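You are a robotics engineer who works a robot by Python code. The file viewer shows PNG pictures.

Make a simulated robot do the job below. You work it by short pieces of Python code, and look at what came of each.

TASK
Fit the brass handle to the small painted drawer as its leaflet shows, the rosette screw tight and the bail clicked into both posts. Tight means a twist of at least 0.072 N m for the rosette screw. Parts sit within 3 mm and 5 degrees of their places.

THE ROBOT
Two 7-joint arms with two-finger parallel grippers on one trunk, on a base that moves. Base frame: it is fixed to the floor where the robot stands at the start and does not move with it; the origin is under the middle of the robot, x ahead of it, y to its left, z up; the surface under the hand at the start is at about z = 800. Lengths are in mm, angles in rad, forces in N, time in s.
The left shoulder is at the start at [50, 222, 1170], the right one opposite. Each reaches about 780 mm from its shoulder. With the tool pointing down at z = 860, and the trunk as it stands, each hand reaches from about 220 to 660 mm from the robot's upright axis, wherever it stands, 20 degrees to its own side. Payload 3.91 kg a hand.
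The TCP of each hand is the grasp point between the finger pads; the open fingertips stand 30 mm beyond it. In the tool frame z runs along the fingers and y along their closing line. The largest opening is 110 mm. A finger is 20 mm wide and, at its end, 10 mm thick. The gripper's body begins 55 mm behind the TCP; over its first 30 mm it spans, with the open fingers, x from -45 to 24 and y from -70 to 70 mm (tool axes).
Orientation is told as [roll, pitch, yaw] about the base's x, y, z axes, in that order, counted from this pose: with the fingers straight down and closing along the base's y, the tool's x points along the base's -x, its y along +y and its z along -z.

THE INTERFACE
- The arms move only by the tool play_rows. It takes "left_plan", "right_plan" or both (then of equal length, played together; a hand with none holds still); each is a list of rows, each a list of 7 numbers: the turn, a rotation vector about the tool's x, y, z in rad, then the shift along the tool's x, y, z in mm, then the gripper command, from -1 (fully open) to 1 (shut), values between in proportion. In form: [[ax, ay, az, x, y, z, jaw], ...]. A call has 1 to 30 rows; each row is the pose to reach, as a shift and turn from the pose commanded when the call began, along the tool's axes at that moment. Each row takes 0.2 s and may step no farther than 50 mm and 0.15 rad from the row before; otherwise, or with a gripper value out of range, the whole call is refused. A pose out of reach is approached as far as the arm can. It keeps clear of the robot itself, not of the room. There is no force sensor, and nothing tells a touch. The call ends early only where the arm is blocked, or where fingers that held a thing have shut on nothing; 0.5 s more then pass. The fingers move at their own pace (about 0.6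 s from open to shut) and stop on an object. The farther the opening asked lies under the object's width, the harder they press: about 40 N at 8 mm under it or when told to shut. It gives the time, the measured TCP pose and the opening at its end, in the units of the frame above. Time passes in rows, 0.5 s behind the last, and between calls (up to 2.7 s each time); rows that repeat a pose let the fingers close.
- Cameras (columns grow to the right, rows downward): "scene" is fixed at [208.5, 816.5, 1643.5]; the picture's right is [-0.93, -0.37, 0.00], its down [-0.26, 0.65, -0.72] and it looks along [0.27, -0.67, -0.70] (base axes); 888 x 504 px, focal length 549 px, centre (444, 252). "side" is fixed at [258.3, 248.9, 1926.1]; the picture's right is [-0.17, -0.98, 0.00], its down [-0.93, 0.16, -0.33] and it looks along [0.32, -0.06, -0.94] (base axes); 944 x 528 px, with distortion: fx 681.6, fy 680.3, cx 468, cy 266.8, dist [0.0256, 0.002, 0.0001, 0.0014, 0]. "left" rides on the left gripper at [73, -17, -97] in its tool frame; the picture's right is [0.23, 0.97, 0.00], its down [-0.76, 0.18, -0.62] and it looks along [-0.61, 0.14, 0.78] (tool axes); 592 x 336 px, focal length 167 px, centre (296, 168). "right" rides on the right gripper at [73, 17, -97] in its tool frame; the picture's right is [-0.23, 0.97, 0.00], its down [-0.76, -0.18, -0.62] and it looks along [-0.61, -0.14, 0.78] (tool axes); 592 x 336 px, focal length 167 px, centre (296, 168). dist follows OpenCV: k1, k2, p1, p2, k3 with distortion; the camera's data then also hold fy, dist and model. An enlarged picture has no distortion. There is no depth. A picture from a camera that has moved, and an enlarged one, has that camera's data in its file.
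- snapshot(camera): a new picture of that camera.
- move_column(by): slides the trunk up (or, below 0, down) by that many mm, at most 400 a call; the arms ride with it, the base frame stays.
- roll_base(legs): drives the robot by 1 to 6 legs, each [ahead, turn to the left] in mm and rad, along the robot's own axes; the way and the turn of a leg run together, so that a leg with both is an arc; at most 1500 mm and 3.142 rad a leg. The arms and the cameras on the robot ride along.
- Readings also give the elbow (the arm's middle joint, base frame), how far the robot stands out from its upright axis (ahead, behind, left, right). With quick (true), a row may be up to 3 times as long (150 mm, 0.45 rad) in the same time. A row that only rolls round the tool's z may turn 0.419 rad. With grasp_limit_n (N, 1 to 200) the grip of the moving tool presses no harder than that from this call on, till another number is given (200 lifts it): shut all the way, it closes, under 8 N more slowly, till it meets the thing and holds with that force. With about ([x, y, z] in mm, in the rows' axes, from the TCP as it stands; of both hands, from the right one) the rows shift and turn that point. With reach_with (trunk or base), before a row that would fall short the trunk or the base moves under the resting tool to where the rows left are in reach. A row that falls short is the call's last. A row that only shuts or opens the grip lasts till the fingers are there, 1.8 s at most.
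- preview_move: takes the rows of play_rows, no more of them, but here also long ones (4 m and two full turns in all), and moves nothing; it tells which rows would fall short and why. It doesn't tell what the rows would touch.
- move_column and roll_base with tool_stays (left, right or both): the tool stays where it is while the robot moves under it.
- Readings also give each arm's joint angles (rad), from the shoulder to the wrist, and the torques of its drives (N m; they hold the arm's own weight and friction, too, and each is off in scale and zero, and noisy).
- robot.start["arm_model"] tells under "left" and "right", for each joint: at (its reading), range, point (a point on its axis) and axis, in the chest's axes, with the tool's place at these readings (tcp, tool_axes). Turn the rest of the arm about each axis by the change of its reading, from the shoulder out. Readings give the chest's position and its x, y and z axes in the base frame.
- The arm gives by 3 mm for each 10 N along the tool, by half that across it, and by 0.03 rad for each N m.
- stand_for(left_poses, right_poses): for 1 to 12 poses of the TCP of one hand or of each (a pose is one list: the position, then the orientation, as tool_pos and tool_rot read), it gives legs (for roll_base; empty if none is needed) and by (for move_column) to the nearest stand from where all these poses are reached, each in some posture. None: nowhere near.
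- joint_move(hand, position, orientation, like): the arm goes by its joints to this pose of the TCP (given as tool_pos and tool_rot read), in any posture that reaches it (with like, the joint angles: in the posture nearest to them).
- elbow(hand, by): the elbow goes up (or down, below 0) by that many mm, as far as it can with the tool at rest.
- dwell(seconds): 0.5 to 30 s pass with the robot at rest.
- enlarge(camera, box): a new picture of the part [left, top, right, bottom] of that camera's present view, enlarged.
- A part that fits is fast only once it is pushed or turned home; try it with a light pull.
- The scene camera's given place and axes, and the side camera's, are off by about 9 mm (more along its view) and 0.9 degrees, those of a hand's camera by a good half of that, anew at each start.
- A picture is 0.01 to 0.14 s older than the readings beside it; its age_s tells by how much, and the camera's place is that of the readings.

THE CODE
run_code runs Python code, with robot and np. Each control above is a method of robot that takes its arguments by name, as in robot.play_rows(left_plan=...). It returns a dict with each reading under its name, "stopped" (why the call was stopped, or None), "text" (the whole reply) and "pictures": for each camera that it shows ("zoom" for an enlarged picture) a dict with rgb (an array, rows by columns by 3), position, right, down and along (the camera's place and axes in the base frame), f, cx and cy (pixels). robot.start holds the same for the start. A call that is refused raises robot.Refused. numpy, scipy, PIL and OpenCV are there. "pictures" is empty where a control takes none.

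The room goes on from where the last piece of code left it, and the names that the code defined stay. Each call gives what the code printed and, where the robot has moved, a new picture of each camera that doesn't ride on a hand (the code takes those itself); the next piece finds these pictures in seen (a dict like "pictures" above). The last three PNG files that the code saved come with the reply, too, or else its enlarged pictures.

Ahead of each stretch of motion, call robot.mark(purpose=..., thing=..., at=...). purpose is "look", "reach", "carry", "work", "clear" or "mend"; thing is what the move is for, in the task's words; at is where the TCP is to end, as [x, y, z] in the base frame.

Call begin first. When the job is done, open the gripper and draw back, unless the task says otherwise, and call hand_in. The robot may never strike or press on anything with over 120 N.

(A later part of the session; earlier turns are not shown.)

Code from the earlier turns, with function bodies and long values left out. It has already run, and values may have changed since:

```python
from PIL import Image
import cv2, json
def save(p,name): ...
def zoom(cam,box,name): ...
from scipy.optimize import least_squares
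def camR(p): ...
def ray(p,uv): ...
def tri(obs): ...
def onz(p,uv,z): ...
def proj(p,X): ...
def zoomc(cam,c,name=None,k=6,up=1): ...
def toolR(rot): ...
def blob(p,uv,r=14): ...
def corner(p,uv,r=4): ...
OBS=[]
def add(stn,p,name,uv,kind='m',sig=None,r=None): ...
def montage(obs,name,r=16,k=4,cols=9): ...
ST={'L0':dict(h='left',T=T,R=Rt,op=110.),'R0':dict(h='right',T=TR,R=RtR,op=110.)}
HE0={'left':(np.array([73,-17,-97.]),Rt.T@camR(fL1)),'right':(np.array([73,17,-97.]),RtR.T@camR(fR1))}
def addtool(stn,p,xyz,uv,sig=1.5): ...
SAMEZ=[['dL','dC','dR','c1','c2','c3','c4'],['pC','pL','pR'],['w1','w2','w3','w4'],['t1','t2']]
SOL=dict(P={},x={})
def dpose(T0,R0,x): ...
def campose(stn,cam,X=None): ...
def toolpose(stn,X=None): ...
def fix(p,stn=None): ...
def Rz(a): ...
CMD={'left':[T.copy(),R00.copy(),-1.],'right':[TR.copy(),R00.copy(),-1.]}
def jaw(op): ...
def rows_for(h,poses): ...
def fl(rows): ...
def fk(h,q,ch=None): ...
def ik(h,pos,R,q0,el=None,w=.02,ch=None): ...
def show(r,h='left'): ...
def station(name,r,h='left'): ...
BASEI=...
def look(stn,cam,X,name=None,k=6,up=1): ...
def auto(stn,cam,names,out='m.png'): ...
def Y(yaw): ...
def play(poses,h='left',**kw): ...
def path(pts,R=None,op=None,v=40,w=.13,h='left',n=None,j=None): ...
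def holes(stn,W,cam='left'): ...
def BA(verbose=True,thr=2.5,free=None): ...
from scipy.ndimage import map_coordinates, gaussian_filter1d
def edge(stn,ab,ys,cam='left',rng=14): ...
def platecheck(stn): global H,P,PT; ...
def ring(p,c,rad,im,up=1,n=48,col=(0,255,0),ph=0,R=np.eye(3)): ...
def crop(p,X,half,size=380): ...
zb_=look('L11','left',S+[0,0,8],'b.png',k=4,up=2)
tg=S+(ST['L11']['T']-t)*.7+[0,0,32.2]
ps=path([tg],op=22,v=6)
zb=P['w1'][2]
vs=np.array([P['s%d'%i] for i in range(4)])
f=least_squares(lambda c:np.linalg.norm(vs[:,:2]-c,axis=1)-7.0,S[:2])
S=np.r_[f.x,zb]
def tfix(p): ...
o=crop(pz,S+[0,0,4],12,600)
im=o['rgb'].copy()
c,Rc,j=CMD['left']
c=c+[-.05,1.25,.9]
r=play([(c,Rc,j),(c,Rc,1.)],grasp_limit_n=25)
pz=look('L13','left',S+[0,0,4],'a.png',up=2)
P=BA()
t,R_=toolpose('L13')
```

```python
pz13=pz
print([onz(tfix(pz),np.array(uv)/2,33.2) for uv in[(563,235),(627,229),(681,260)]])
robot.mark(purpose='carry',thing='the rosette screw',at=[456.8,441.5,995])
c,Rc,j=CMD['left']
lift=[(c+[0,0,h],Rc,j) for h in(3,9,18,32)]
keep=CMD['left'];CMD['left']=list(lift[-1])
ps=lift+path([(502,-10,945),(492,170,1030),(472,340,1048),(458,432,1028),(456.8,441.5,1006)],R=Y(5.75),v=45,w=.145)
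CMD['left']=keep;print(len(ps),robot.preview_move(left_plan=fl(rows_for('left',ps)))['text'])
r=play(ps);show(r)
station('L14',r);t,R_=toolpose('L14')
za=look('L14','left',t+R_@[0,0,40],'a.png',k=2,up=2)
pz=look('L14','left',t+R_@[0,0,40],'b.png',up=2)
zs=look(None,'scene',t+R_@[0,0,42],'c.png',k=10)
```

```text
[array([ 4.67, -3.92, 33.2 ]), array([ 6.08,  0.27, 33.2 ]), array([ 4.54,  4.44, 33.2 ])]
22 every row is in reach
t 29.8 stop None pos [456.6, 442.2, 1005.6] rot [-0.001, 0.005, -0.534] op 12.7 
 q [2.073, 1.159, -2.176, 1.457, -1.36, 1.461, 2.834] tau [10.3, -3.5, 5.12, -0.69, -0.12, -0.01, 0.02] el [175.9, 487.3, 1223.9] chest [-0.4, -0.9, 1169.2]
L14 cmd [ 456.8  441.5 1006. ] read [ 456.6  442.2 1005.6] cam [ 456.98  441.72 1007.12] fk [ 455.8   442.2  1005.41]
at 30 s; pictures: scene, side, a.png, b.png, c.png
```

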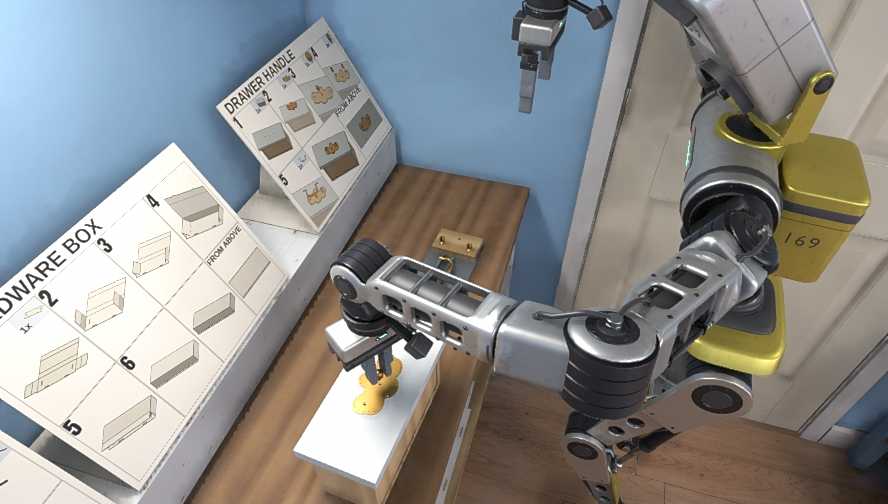

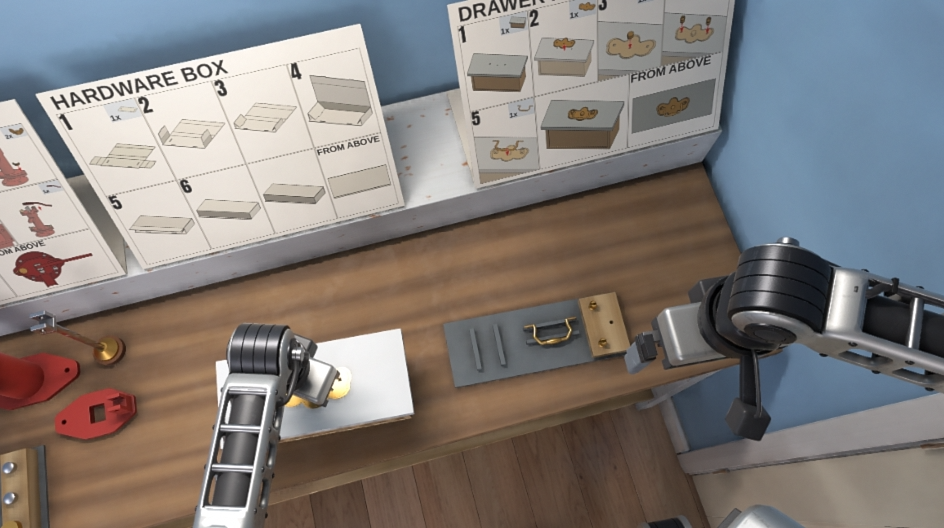

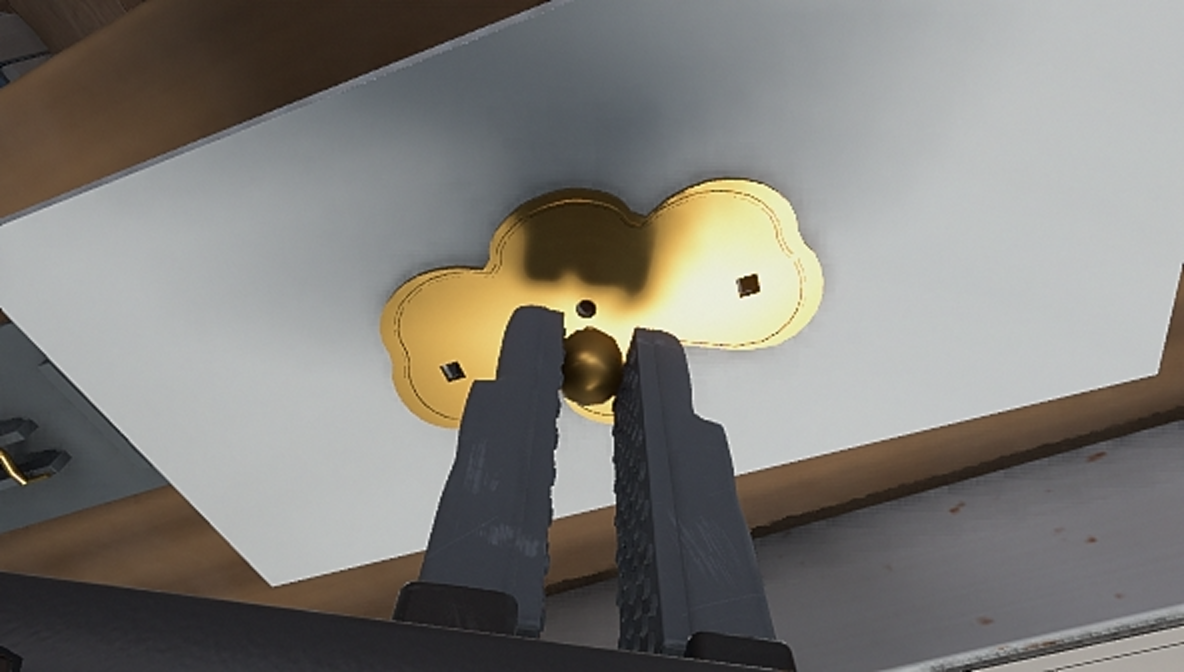

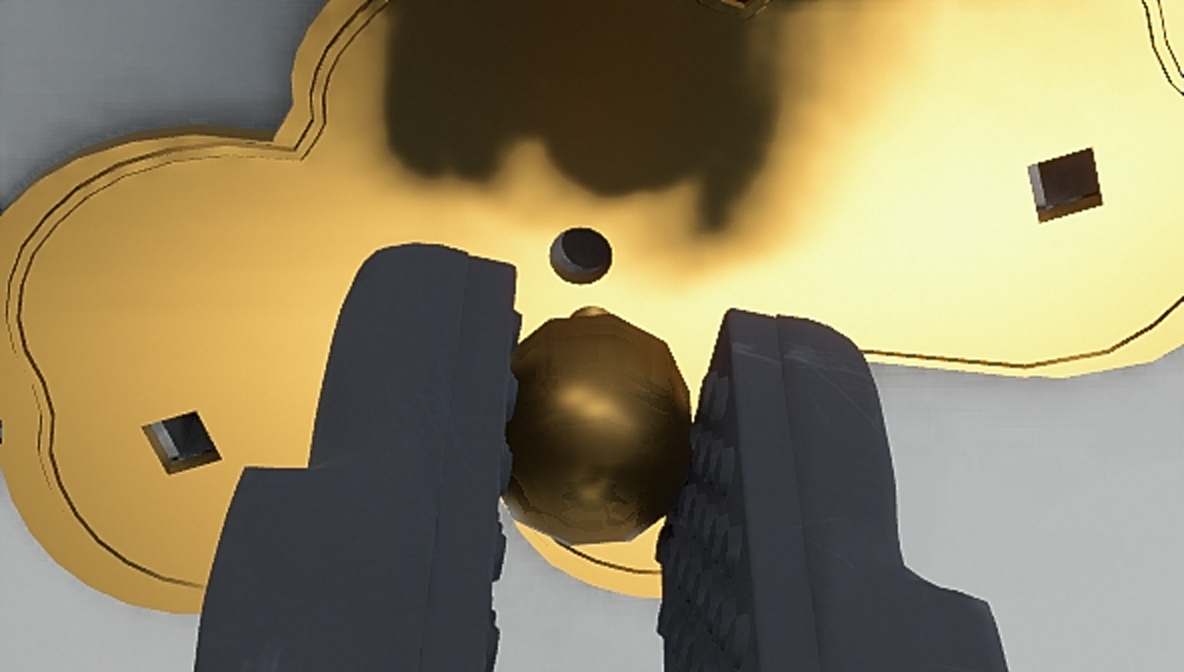

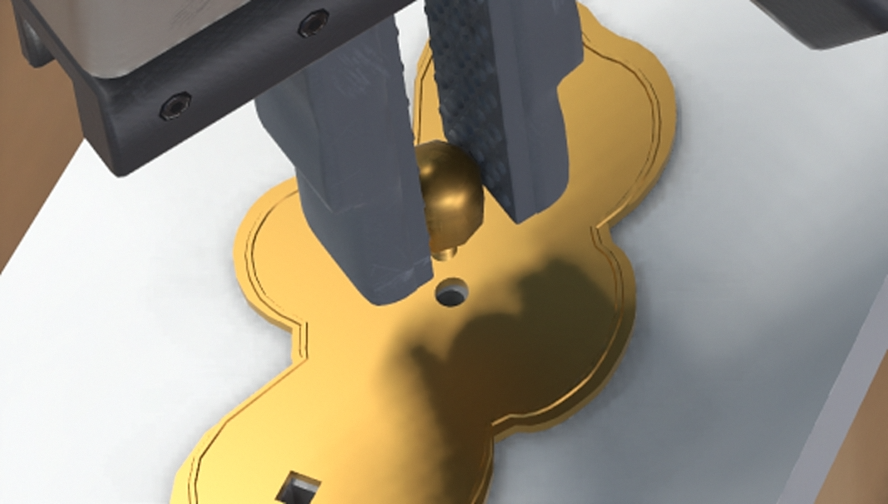

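```python
add('L14',pz,'qC',np.array((581.5,255.5))/2,sig=.5)
add('L14',pz,'qL',np.mean([(1028,165),(1093,147),(1103,205),(1038,223)],0)/2,sig=.5)
add('L14',pz,'qR',np.mean([(142,425),(195,410),(222,459),(169,475)],0)/2,sig=.5)
auto('L14','left',['c1','c2','c3'])
addtool('L14',zs,(10,-7,30),(517,224),2);addtool('L14',zs,(10,7,30),(435,277),2)
P=BA();t,R_=toolpose('L14');print(t,t-CMD['left'][0],P['dC'],P['qC'],R_.T@(P['dC']-t),SOL['x']['left'])
print([onz(tfix(pz),np.array(uv)/2,33.2) for uv in[(549,319),(613,313),(668,345)]])
def ringT(p,stn,c,rad,im,**k):
    t,R_=toolpose(stn);ring(p,t+R_@np.array(c),rad,im,R=R_,**k)
ims=[]
for p in(pz,zs):
    o=crop(p,t+R_@[0,0,40],13,560);im=o['rgb'].copy()
    for z in(33.2,25.5): ringT(o,'L14',(-.85,.1,z),7,im,n=10)
    ringT(o,'L14',(-.85,.1,44.5),2,im,col=(255,0,0))
    ring(o,P['dC'],2.2,im,col=(0,255,255))
    ims.append(im)
Image.fromarray(np.hstack(ims)).save('a.png')
```

```text
rms 0.4959514484955681
 out None side w2 [3.92 0.24]
[ 456.05  442.27 1006.21] [-0.75  0.77  0.21] [456.85 441.47 948.06] [456.79 440.81 950.18] [-1.38 -0.21 58.15] [-2.01  3.08  8.36 -7.26 -2.66  4.2 ]
[array([ 4.65, -4.06, 33.2 ]), array([ 6.05,  0.13, 33.2 ]), array([ 4.45,  4.38, 33.2 ])]
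at 30 s; pictures: m.png, a.png
```

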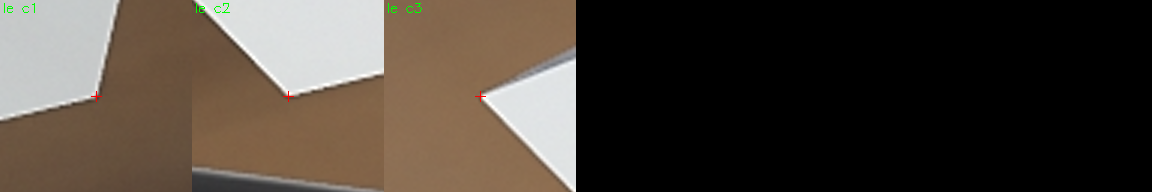

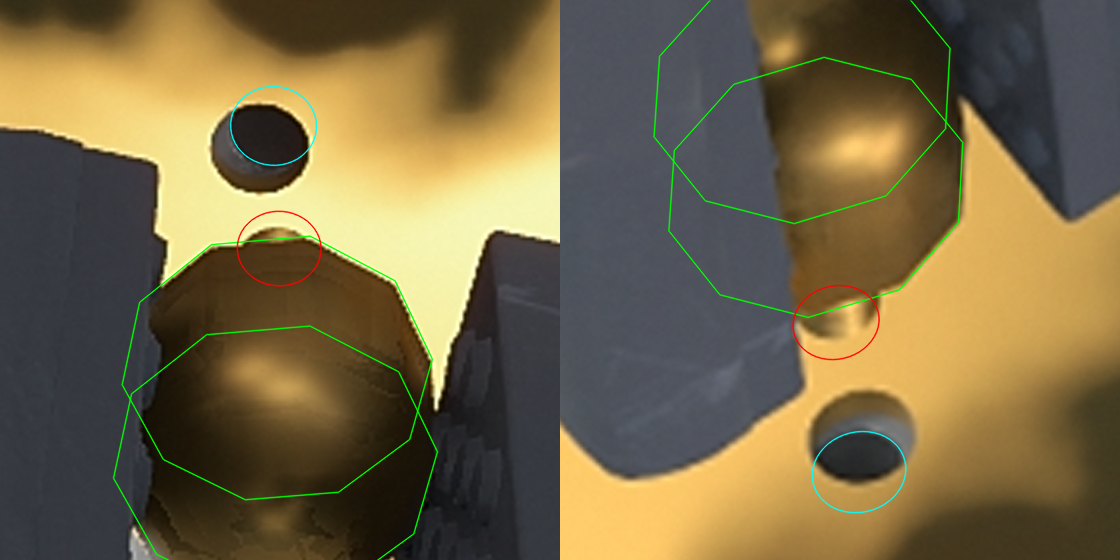

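```python
def hidden(o,X,op,m=2.5):
    d=X-o
    for lo,hi in[((-11,op/2-1,-60),(11,op/2+20,31)),((-11,-op/2-20,-60),(11,-op/2+1,31)),((-50,-72,-150),(24,72,-50))]:
        a=(np.array(lo)-m-o)/d;b=(np.array(hi)+m-o)/d
        if max(np.minimum(a,b).max(),0)<min(np.maximum(a,b).min(),1): return True
    return False
def visible(stn,X):
    t,R_=toolpose(stn);q=fix(dict(BASEI['left'],cam='left'),stn);uv=proj(q,X)
    return (X-q['position'])@q['along']>30 and 6<uv[0]<586 and 6<uv[1]<330 and not hidden(R_.T@(q['position']-t),R_.T@(X-t),ST[stn]['op'])
def edgeat(p,X,dirn,rng=12,hw=10,ch=2):
    q=fix(p);uv=proj(q,X);d=proj(q,X+dirn*.5)-uv;d/=np.linalg.norm(d);n=np.array([-d[1],d[0]])
    g=p['rgb'].astype(float)[...,ch];s_=np.arange(-rng,rng+.01,.1)
    pr=np.mean([map_coordinates(g,((uv-.5+k*d)[None]+s_[:,None]*n).T[::-1],order=1,mode='nearest') for k in range(-hw,hw+1)],0)
    gr=np.abs(gaussian_filter1d(pr,8,order=1));return uv+n*s_[gr.argmax()],gr.max()*10
def locate(stn,r,out=None):
    station(stn,r);ob=[];P=SOL['P'];cen=(P['c1']+P['c3'])/2;cp=campose(stn,'left')[0]
    for ab,N in((('c2','c1'),9),(('c3','c4'),9),(('c2','c3'),4),(('c1','c4'),4)):
        A,B=P[ab[0]],P[ab[1]];d=(B-A)/np.linalg.norm(B-A);nrm=(A+B)/2-cen;nrm/=np.linalg.norm(nrm)
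        if (cp-A)@nrm>-1: continue   # the side face shows there
        for u in(np.arange(N)+.5)/N:
            X=A+(B-A)*u
            if not visible(stn,X): continue
            p=look(stn,'left',X);uv,g=edgeat(p,X,d,rng=16)
            if g>6: ob.append(dict(p=p,uv=uv,A=A,B=B,n='e'))
    def res(x):
        X=dict(SOL['x']);X[stn]=x;t,R_=campose(stn,'left',X);o_=[]
        for o in ob:
            p=o['p'];l=np.cross(R_.T@(o['A']-t),R_.T@(o['B']-t));o_.append((l[0]*(o['uv'][0]-p['cx'])+l[1]*(o['uv'][1]-p['cy'])+l[2]*p['f'])/np.hypot(*l[:2])/.7)
        return np.r_[o_,x/np.r_[[.7]*3,[1.5]*3]]
    s=least_squares(res,np.zeros(6),loss='soft_l1',f_scale=1.5);SOL['x'][stn]=s.x;t,R_=toolpose(stn)
    print(' located',t,'err',t-CMD['left'][0],'n',len(ob),'res',np.round(s.fun[:len(ob)],1))
    if out: montage(ob,out,r=24,k=3,cols=8)
    return t,R_
def square(stn,X,cam='left',half=2.5):
    # outline of a plate hole: the brass-to-hole step on each of its four sides
    p=look(stn,cam,X);q=fix(p);X=np.array(X,float);k=20;u=(np.arange(-5*k,5*k+1))/k
    W=X+np.stack(np.meshgrid(u,u,[0.],indexing='ij'),-1)[:,:,0];c=(W-q['position'])@camR(q)
    im=np.stack([map_coordinates(p['rgb'][...,i].astype(float),[p['cy']-.5+p['f']*c[...,1]/c[...,2],p['cx']-.5+p['f']*c[...,0]/c[...,2]],order=1) for i in range(3)],-1)
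    g=im[...,0]-.6*im[...,2];o=[]
    for pr in(g[:,70:131].mean(1),g[70:131].mean(0)):
        d=gaussian_filter1d(pr,2,order=1);h=int(half*k);sc_=[d[100+i+h]-d[100+i-h] for i in range(-45,46)];o.append((np.argmax(sc_)-45)/k)
    im=im.astype(np.uint8).copy();a,b=int(100+o[1]*k),int(100+o[0]*k);cv2.rectangle(im,(a-h,b-h),(a+h,b+h),(0,255,0),1)
    return X+[o[0],o[1],0],im[::-1,::-1]
def plate(stn,names='LR',out='m.png'):
    ims=[]
    for n in names:
        X=P['d'+n]+[0,0,2.12]
        if visible(stn,X):
            Xq,im=square(stn,X);print(' plate hole',n,(Xq-X)[:2]);ims.append(im)
    if ims and out: Image.fromarray(cv2.resize(np.hstack(ims),None,fx=1.5,fy=1.5)).save(out)
locate('L14b',r);plate('L14b',out=None)
TIP=np.array([-.95,.1,42.7])
t,R_=toolpose('L14');tg=P['qC']+[0,.1,1.5]-R_@TIP;print(tg)
ps=path([tg+[.3,0,0]],v=5);r=play(ps+ps[-1:]);show(r)
t,R_=locate('L15',r);plate('L15');print('tip-qC',t+R_@TIP-P['qC'])
pz=look('L15','left',t+R_@[0,0,40],'a.png',up=2)
zs=look(None,'scene',t+R_@[0,0,42],'b.png',k=12)
```

```text
L14b cmd [ 456.8  441.5 1006. ] read [ 456.6  442.2 1005.6] cam [ 456.98  441.72 1007.12] fk [ 455.8   442.2  1005.41]
 located [ 456.    442.37 1006.2 ] err [-0.8   0.87  0.2 ] n 10 res [ 0.1  0.1 -0.1  0.2 -0.  -0.1 -0.1 -0.  -0.   0. ]
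 plate hole L [ 0.  -0.6]
[456.12 441.25 994.38]
t 30.8 stop None pos [456.6, 441.7, 995.3] rot [-0.001, 0.005, -0.536] op 12.7 
 q [2.049, 1.159, -2.18, 1.463, -1.367, 1.433, 2.838] tau [9.56, -4.19, 5.22, -1.05, 0.06, -0.08, -0.03] el [172.8, 485.9, 1221.7] chest [-0.3, -0.9, 1169.2]
L15 cmd [456.42 441.25 994.38] read [456.6 441.7 995.3] cam [456.93 441.18 996.34] fk [455.96 441.07 994.1 ]
 located [456.11 441.44 994.95] err [-0.31  0.19  0.57] n 9 res [ 0.1 -0.   0.   0.1 -0.1 -0.2 -0.1  0.   0.1]
 plate hole L [ 0.  -0.6]
tip-qC [0.02 0.28 2.07]
at 31 s; pictures: scene, side, m.png, a.png, b.png
```

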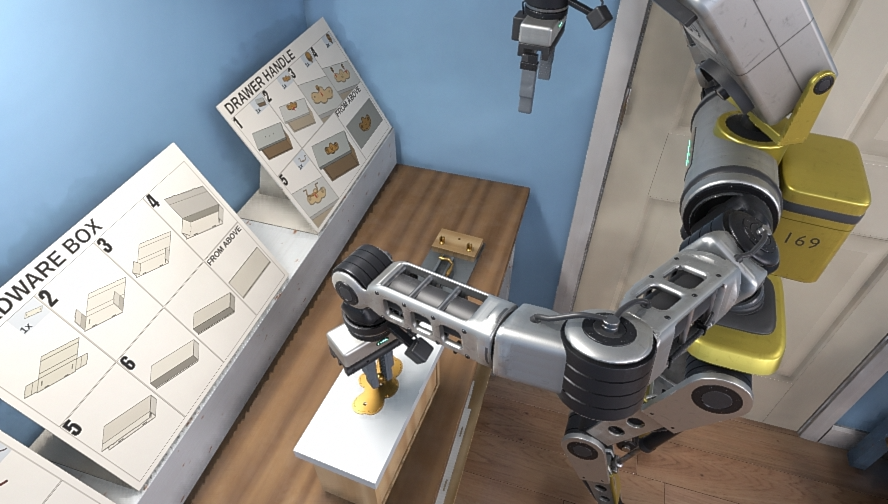

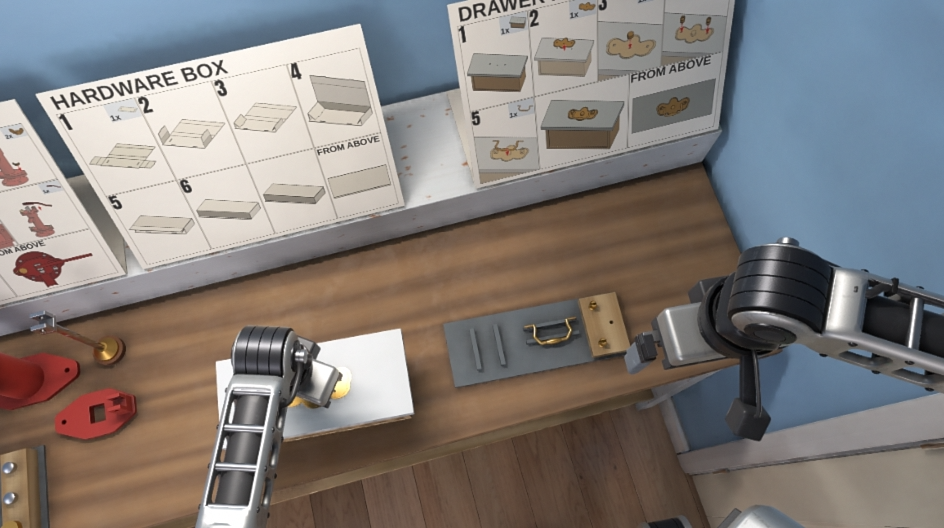

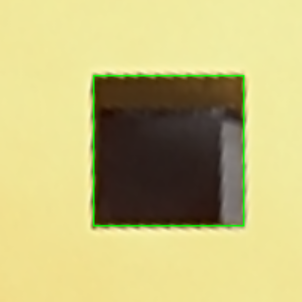

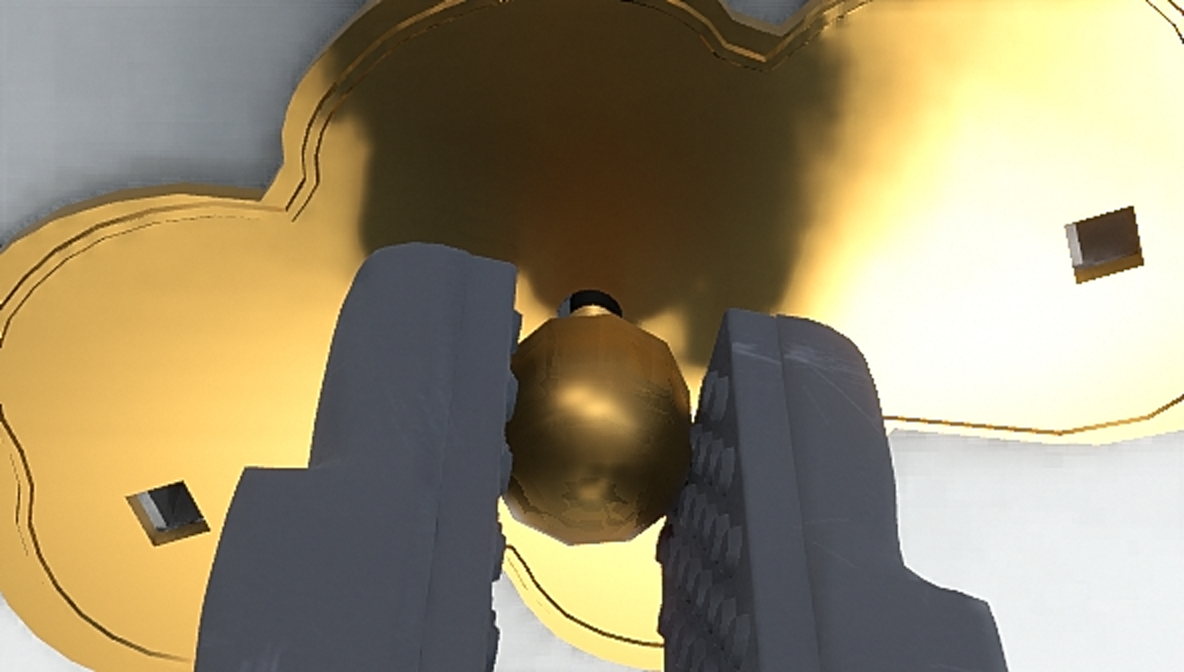

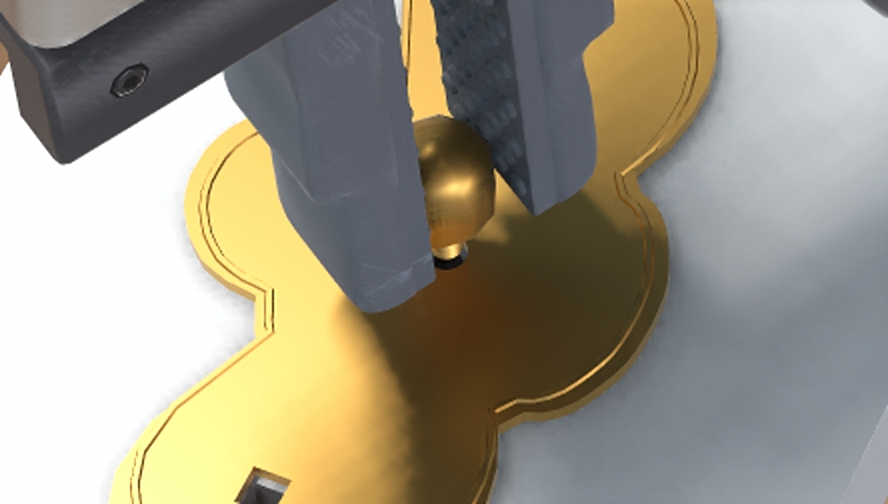

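```python
c,Rc,j=CMD['left']
r=play([(c+d,Rc,j) for d in([-.1,-.05,-1.5],[-.15,0,-3],[-.15,.35,-4],[-.15,.45,-5],[-.15,.45,-5.8])]);show(r)
t,R_=locate('L16',r);plate('L16');print('tip-dC',t+R_@TIP-P['dC'])
pz=look('L16','left',t+R_@[0,0,40],'a.png',up=2)
zs=look(None,'scene',t+R_@[0,0,42],'b.png',k=12)
```

```text
t 31.9 stop None pos [456.9, 442.1, 989.2] rot [-0.001, 0.005, -0.536] op 12.7 
 q [2.035, 1.159, -2.182, 1.463, -1.368, 1.417, 2.838] tau [9.57, -3.24, 5.12, -0.92, -0.01, -0.04, 0.01] el [174.1, 488.1, 1220.2] chest [-0.3, -0.9, 1169.2]
L16 cmd [456.27 441.7  988.58] read [456.9 442.1 989.2] cam [455.91 442.   989.89] fk [456.06 440.83 987.81]
 located [456.39 441.46 988.93] err [ 0.11 -0.24  0.35] n 9 res [ 0.1  0.  -0.1  0.1 -0.1 -0.1  0.  -0.1  0.1]
 plate hole L [ 0.  -0.5]
tip-dC [ 0.25 -0.38 -1.83]
at 32 s; pictures: scene, side, m.png, a.png, b.png
```

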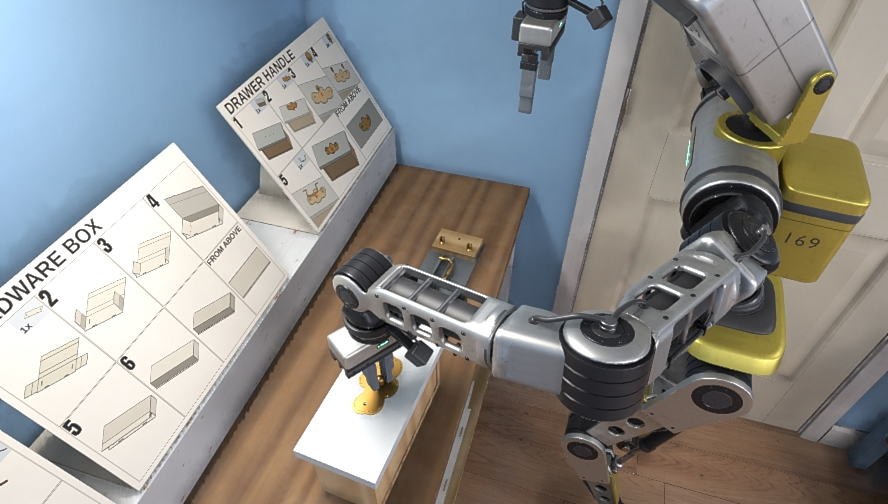

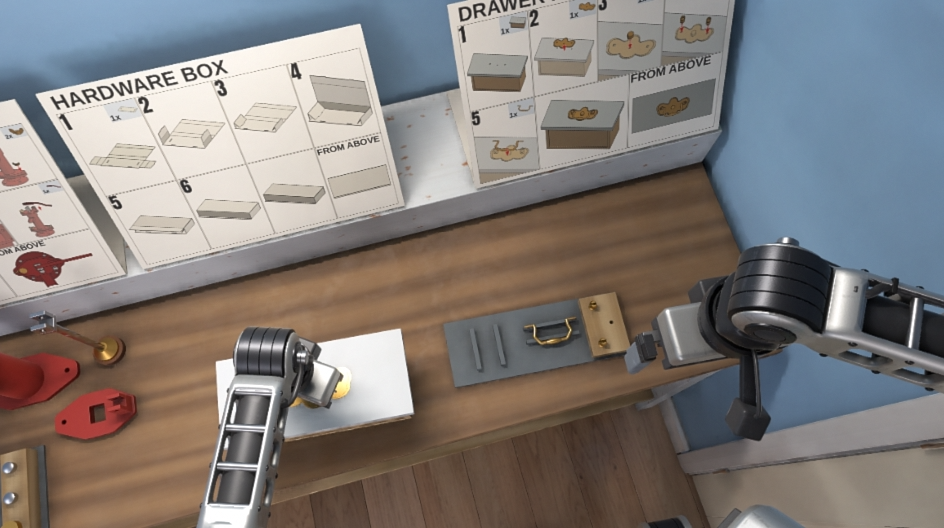

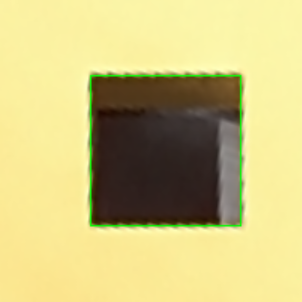

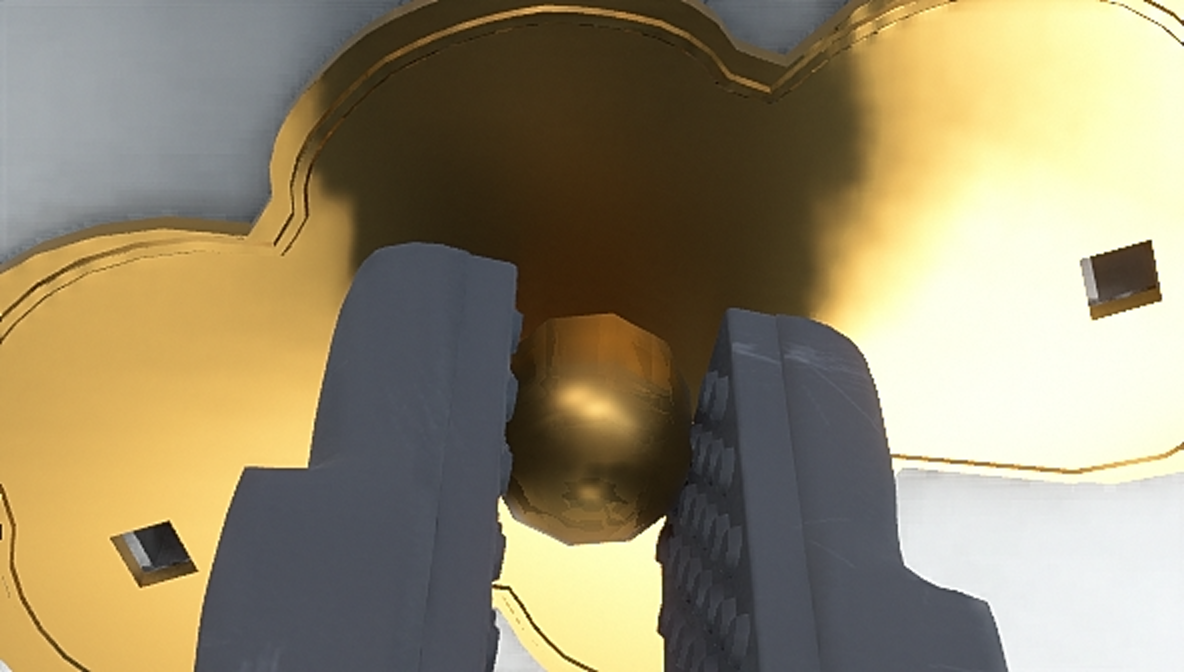

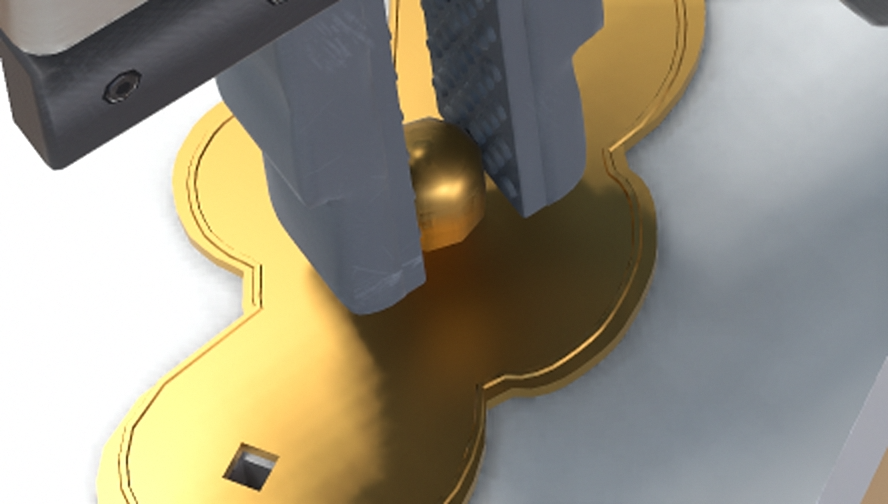

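```python
c,Rc,j=CMD['left']
robot.mark(purpose='work',thing='the rosette screw',at=[456.8,441.5,983.5])
r=play([(c+d,Rc,j) for d in([-.1,.25,-1],[-.15,.3,-2],[-.15,.3,-2.8])]);show(r)
t,R_=locate('L17',r);plate('L17');print('tip-dC',t+R_@TIP-P['dC'],'gap',t[2]-33.2-P['qC'][2])
pz=look('L17','left',t+R_@[0,0,40],'a.png',up=2)
```

```text
t 32.9 stop None pos [455.6, 443.1, 986.3] rot [-0.001, 0.005, -0.536] op 12.7 
 q [2.028, 1.159, -2.182, 1.461, -1.37, 1.41, 2.836] tau [10.09, -3.82, 5.22, -1.07, -0.18, 0.07, 0.04] el [176.5, 490.7, 1219.4] chest [-0.2, -0.9, 1169.2]
L17 cmd [456.12 442.   985.78] read [455.6 443.1 986.3] cam [455.48 442.2  986.34] fk [456.45 441.49 985.08]
 located [456.42 441.81 985.46] err [ 0.3  -0.19 -0.32] n 9 res [ 0.  -0.1 -0.1 -0.  -0.   0.1  0.1  0.1 -0.2]
 plate hole L [-0.2  -0.35]
tip-dC [ 0.28 -0.03 -5.3 ] gap 2.0889560833838914
at 33 s; pictures: scene, side, m.png, a.png
```

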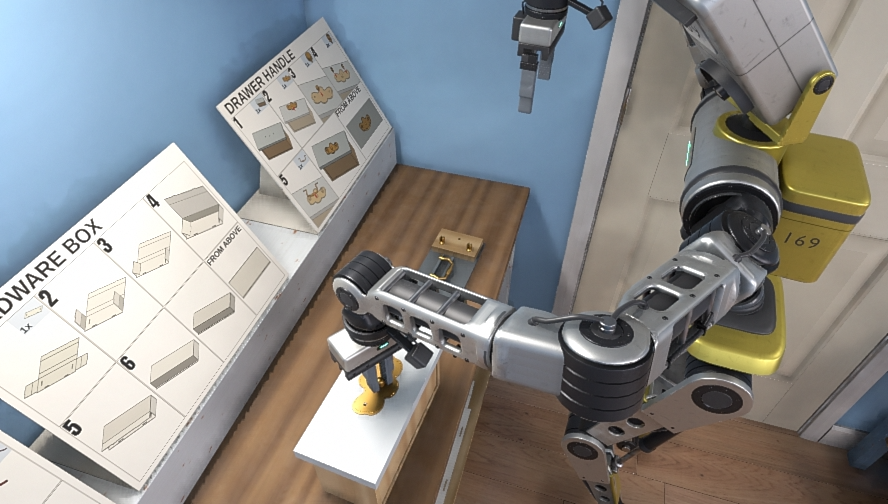

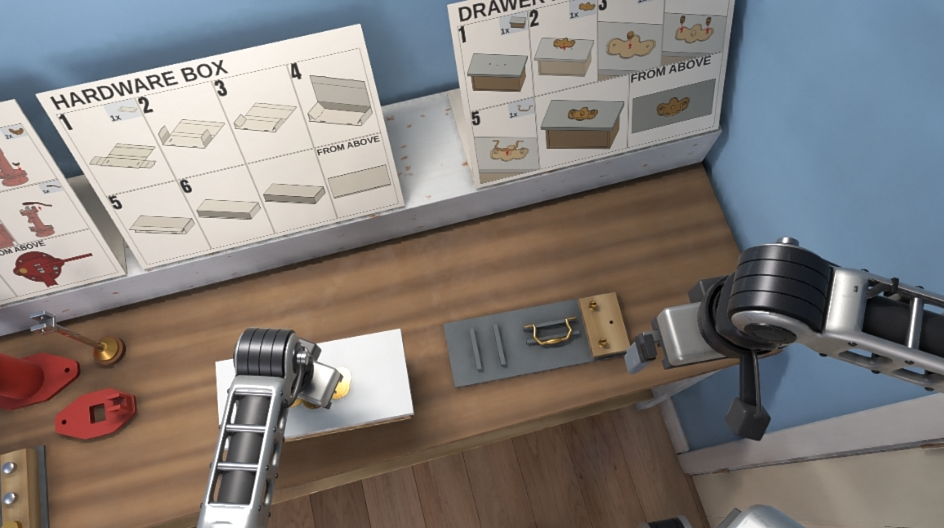

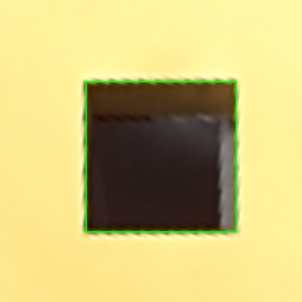

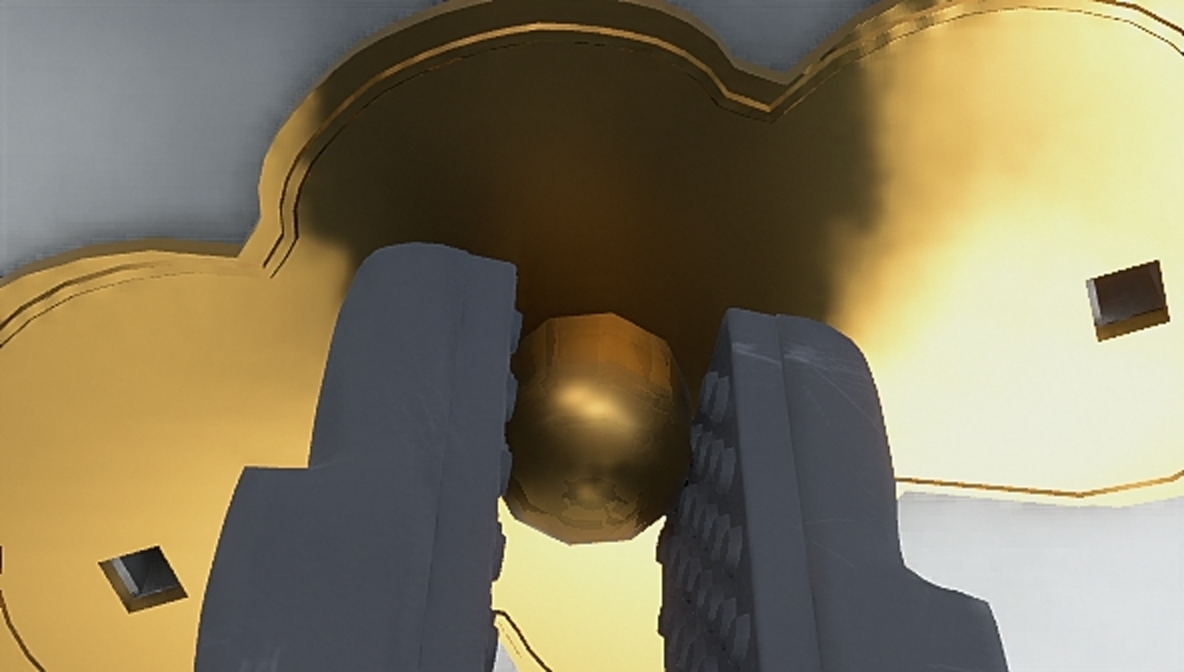

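```python
def plate(stn,names='LR',out='m.png'):
    ims=[];res={}
    for n in names:
        X=P['d'+n]+[0,0,2.12];Xq,im=square(stn,X);print(' plate hole',n,(Xq-X)[:2],'' if visible(stn,X) else '(maybe hidden)');ims.append(im);res[n]=Xq
    if out: Image.fromarray(cv2.resize(np.hstack(ims),None,fx=1.5,fy=1.5)).save(out)
    return res
plate('L17',out=None)
c,Rc,j=CMD['left']
r=play([(c+d,Rc,j) for d in([0,0,-1],[0,0,-1.8],[0,0,-2.3])]);show(r)
t,R_=locate('L18',r);plate('L18');print('tip-dC',t+R_@TIP-P['dC'],'gap',t[2]-33.2-P['qC'][2])
pz=look('L18','left',t+R_@[0,0,40],'a.png',up=2)
```

```text
plate hole L [-0.2  -0.35] 
 plate hole R [-0.2  -0.45] (maybe hidden)
t 33.7 stop None pos [455.5, 443.1, 986.3] rot [-0.001, 0.005, -0.536] op 12.7 
 q [2.026, 1.159, -2.182, 1.461, -1.372, 1.408, 2.836] tau [7.72, -3.58, 4.31, -0.6, -0.03, -0.24, 0.01] el [176.5, 490.7, 1219.4] chest [-0.6, -1.1, 1169.3]
L18 cmd [456.12 442.   983.48] read [455.5 443.1 986.3] cam [455.39 442.13 986.31] fk [456.14 441.57 984.36]
 located [456.42 441.78 985.43] err [ 0.29 -0.22  1.95] n 9 res [ 0.1 -0.1 -0.2 -0.  -0.   0.1  0.   0.1 -0.1]
 plate hole L [-0.2  -0.35] 
 plate hole R [-0.15 -0.45] (maybe hidden)
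tip-dC [ 0.31 -0.03 -5.33] gap 2.0570060055114254
at 34 s; pictures: scene, side, m.png, a.png
```

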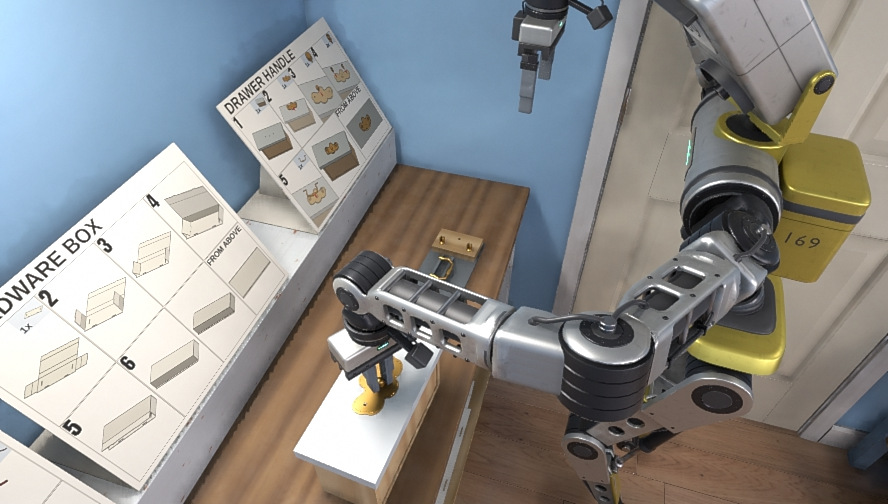

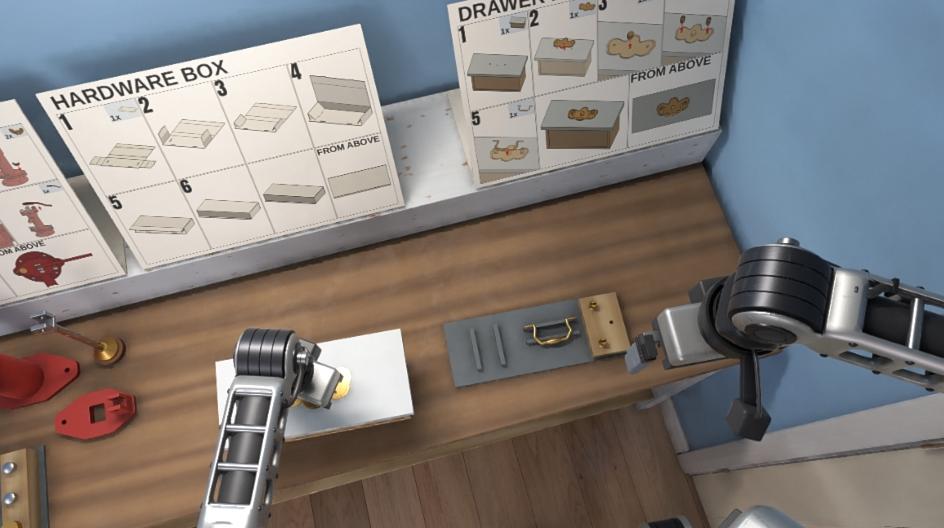

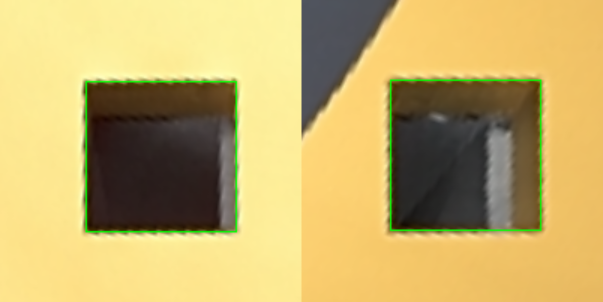

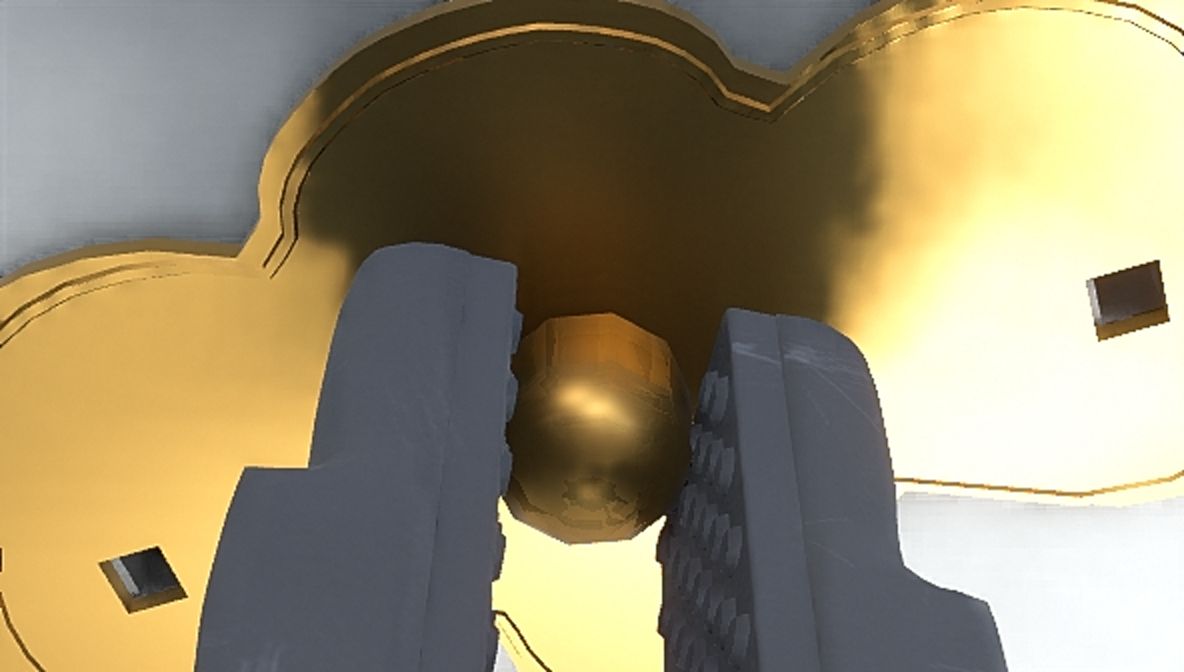

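```python
AX=np.array([-.85,.05,33.])
def twist(ang,step=.36,j=None,**kw):
    c,Rc,j0=CMD['left'];j=j0 if j is None else j;N=int(np.ceil(abs(ang)/step))
    rows=[[0.,0.,float(ang*(i+1)/N),0.,0.,0.,float(j)] for i in range(N)]
    r=robot.play_rows(left_plan=rows,about=[float(v) for v in AX],**kw)
    Rn=Rc@Rz(ang);CMD['left']=[c+Rc@AX-Rn@AX,Rn,j]
    if r['stopped'] or 'short' in r['text']: print('!!',r['text'])
    return r
r=twist(2.6,grasp_limit_n=14);show(r)
t,R_=locate('L19',r);plate('L19');print('tip-dC',t+R_@TIP-P['dC'],'gap',t[2]-33.2-P['qC'][2])
pz=look('L19','left',t+R_@[0,0,40],'a.png',up=2)
```

```text
t 35.9 stop None pos [457.4, 443.4, 984.8] rot [-0.005, -0.003, -3.133] op 13.0 
 q [1.904, 1.182, -2.009, 1.457, -1.435, 1.463, 0.248] tau [8.51, -2.25, 4.27, 0.34, 0.15, -0.3, -0.04] el [176.3, 487.9, 1201.4] chest [-0.7, -1.0, 1168.9]
L19 cmd [457.73 441.67 983.48] read [457.4 443.4 984.8] cam [457.52 441.73 985.85] fk [456.92 441.71 983.79]
 located [457.81 441.26 985.12] err [ 0.08 -0.41  1.64] n 13 res [ -0.    0.3   0.5 -12.6   0.6  -0.    0.1   0.2   0.   -0.1  -0.    0.    0.1]
 plate hole L [ 0.05 -0.45] 
 plate hole R [0.1 1. ] 
tip-dC [-0.09 -0.21 -5.64] gap 1.742373858703445
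at 36 s; pictures: scene, side, m.png, a.png
```

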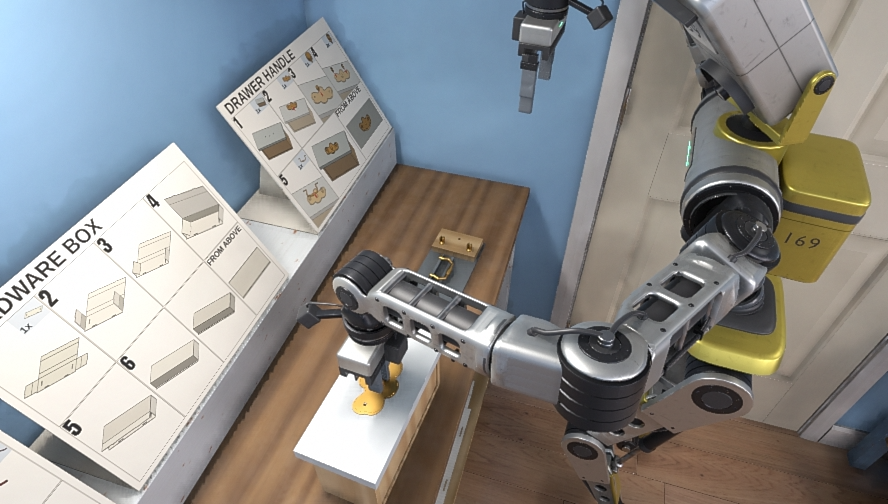

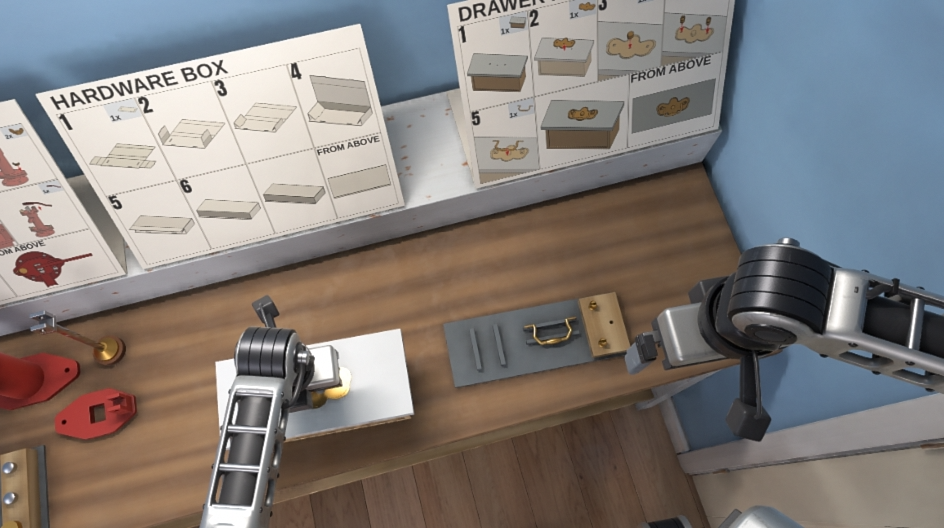

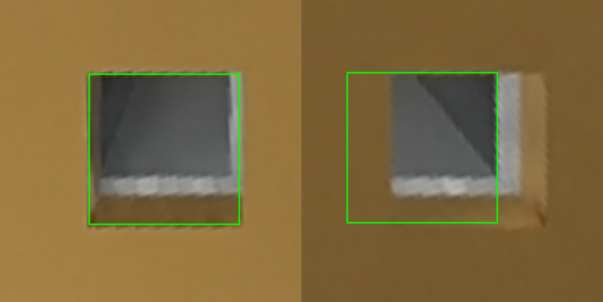

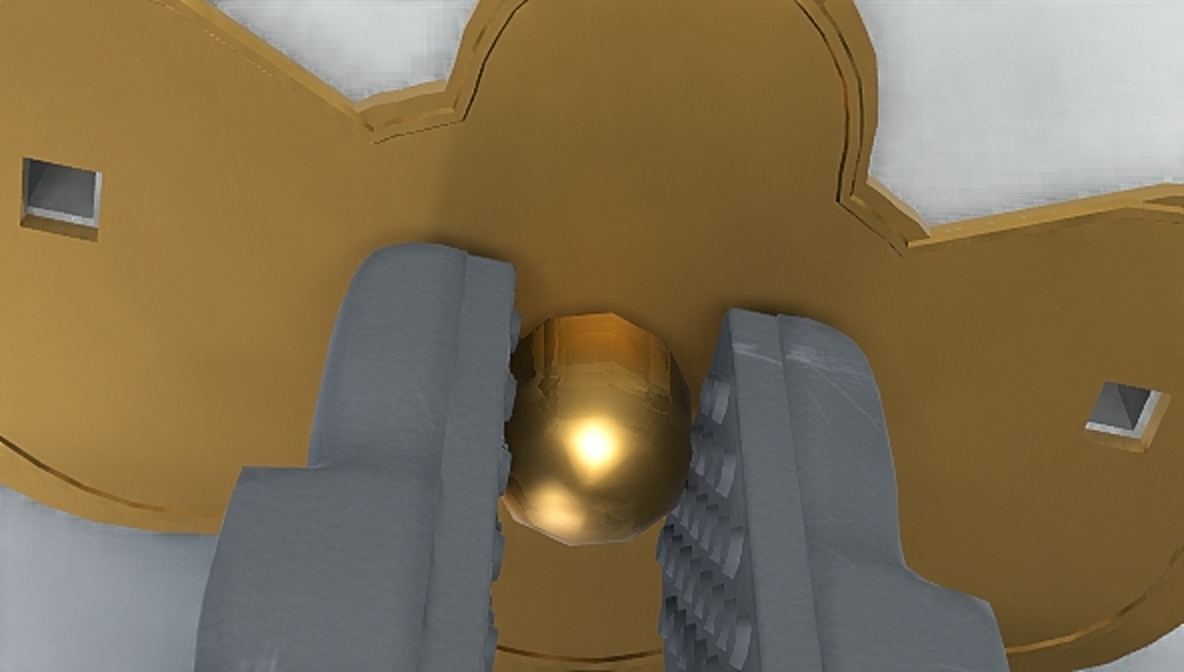

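```python
r=twist(3.055,step=.39);show(r)
t,R_=locate('L20',r);plate('L20');print('tip-dC',t+R_@TIP-P['dC'],'gap',t[2]-33.2-P['qC'][2])
pz=look('L20','left',t+R_@[0,0,40],'a.png',up=2)
```

```text
t 37.9 stop None pos [455.9, 441.6, 985.4] rot [0.0, 0.001, 0.091] op 13.0 
 q [1.843, 1.199, -1.923, 1.466, -1.463, 1.484, -2.805] tau [8.28, -2.93, 4.98, 0.65, 0.25, -0.15, -0.02] el [172.2, 492.1, 1195.3] chest [-0.4, -0.9, 1169.2]
L20 cmd [456.04 441.48 983.48] read [455.9 441.6 985.4] cam [455.4  441.67 985.91] fk [455.95 441.49 983.62]
 located [456.12 441.47 984.7 ] err [ 0.09 -0.01  1.22] n 11 res [ 0.1  0.  -0.2 -0.3 -0.3  0.1  0.3 -0.2  0.   0.2  0. ]
 plate hole L [-0.3 -0.3] (maybe hidden)
 plate hole R [-0.3 -0.4] 
tip-dC [ 0.2   0.18 -6.06] gap 1.3256808359235492
at 38 s; pictures: scene, side, m.png, a.png
```

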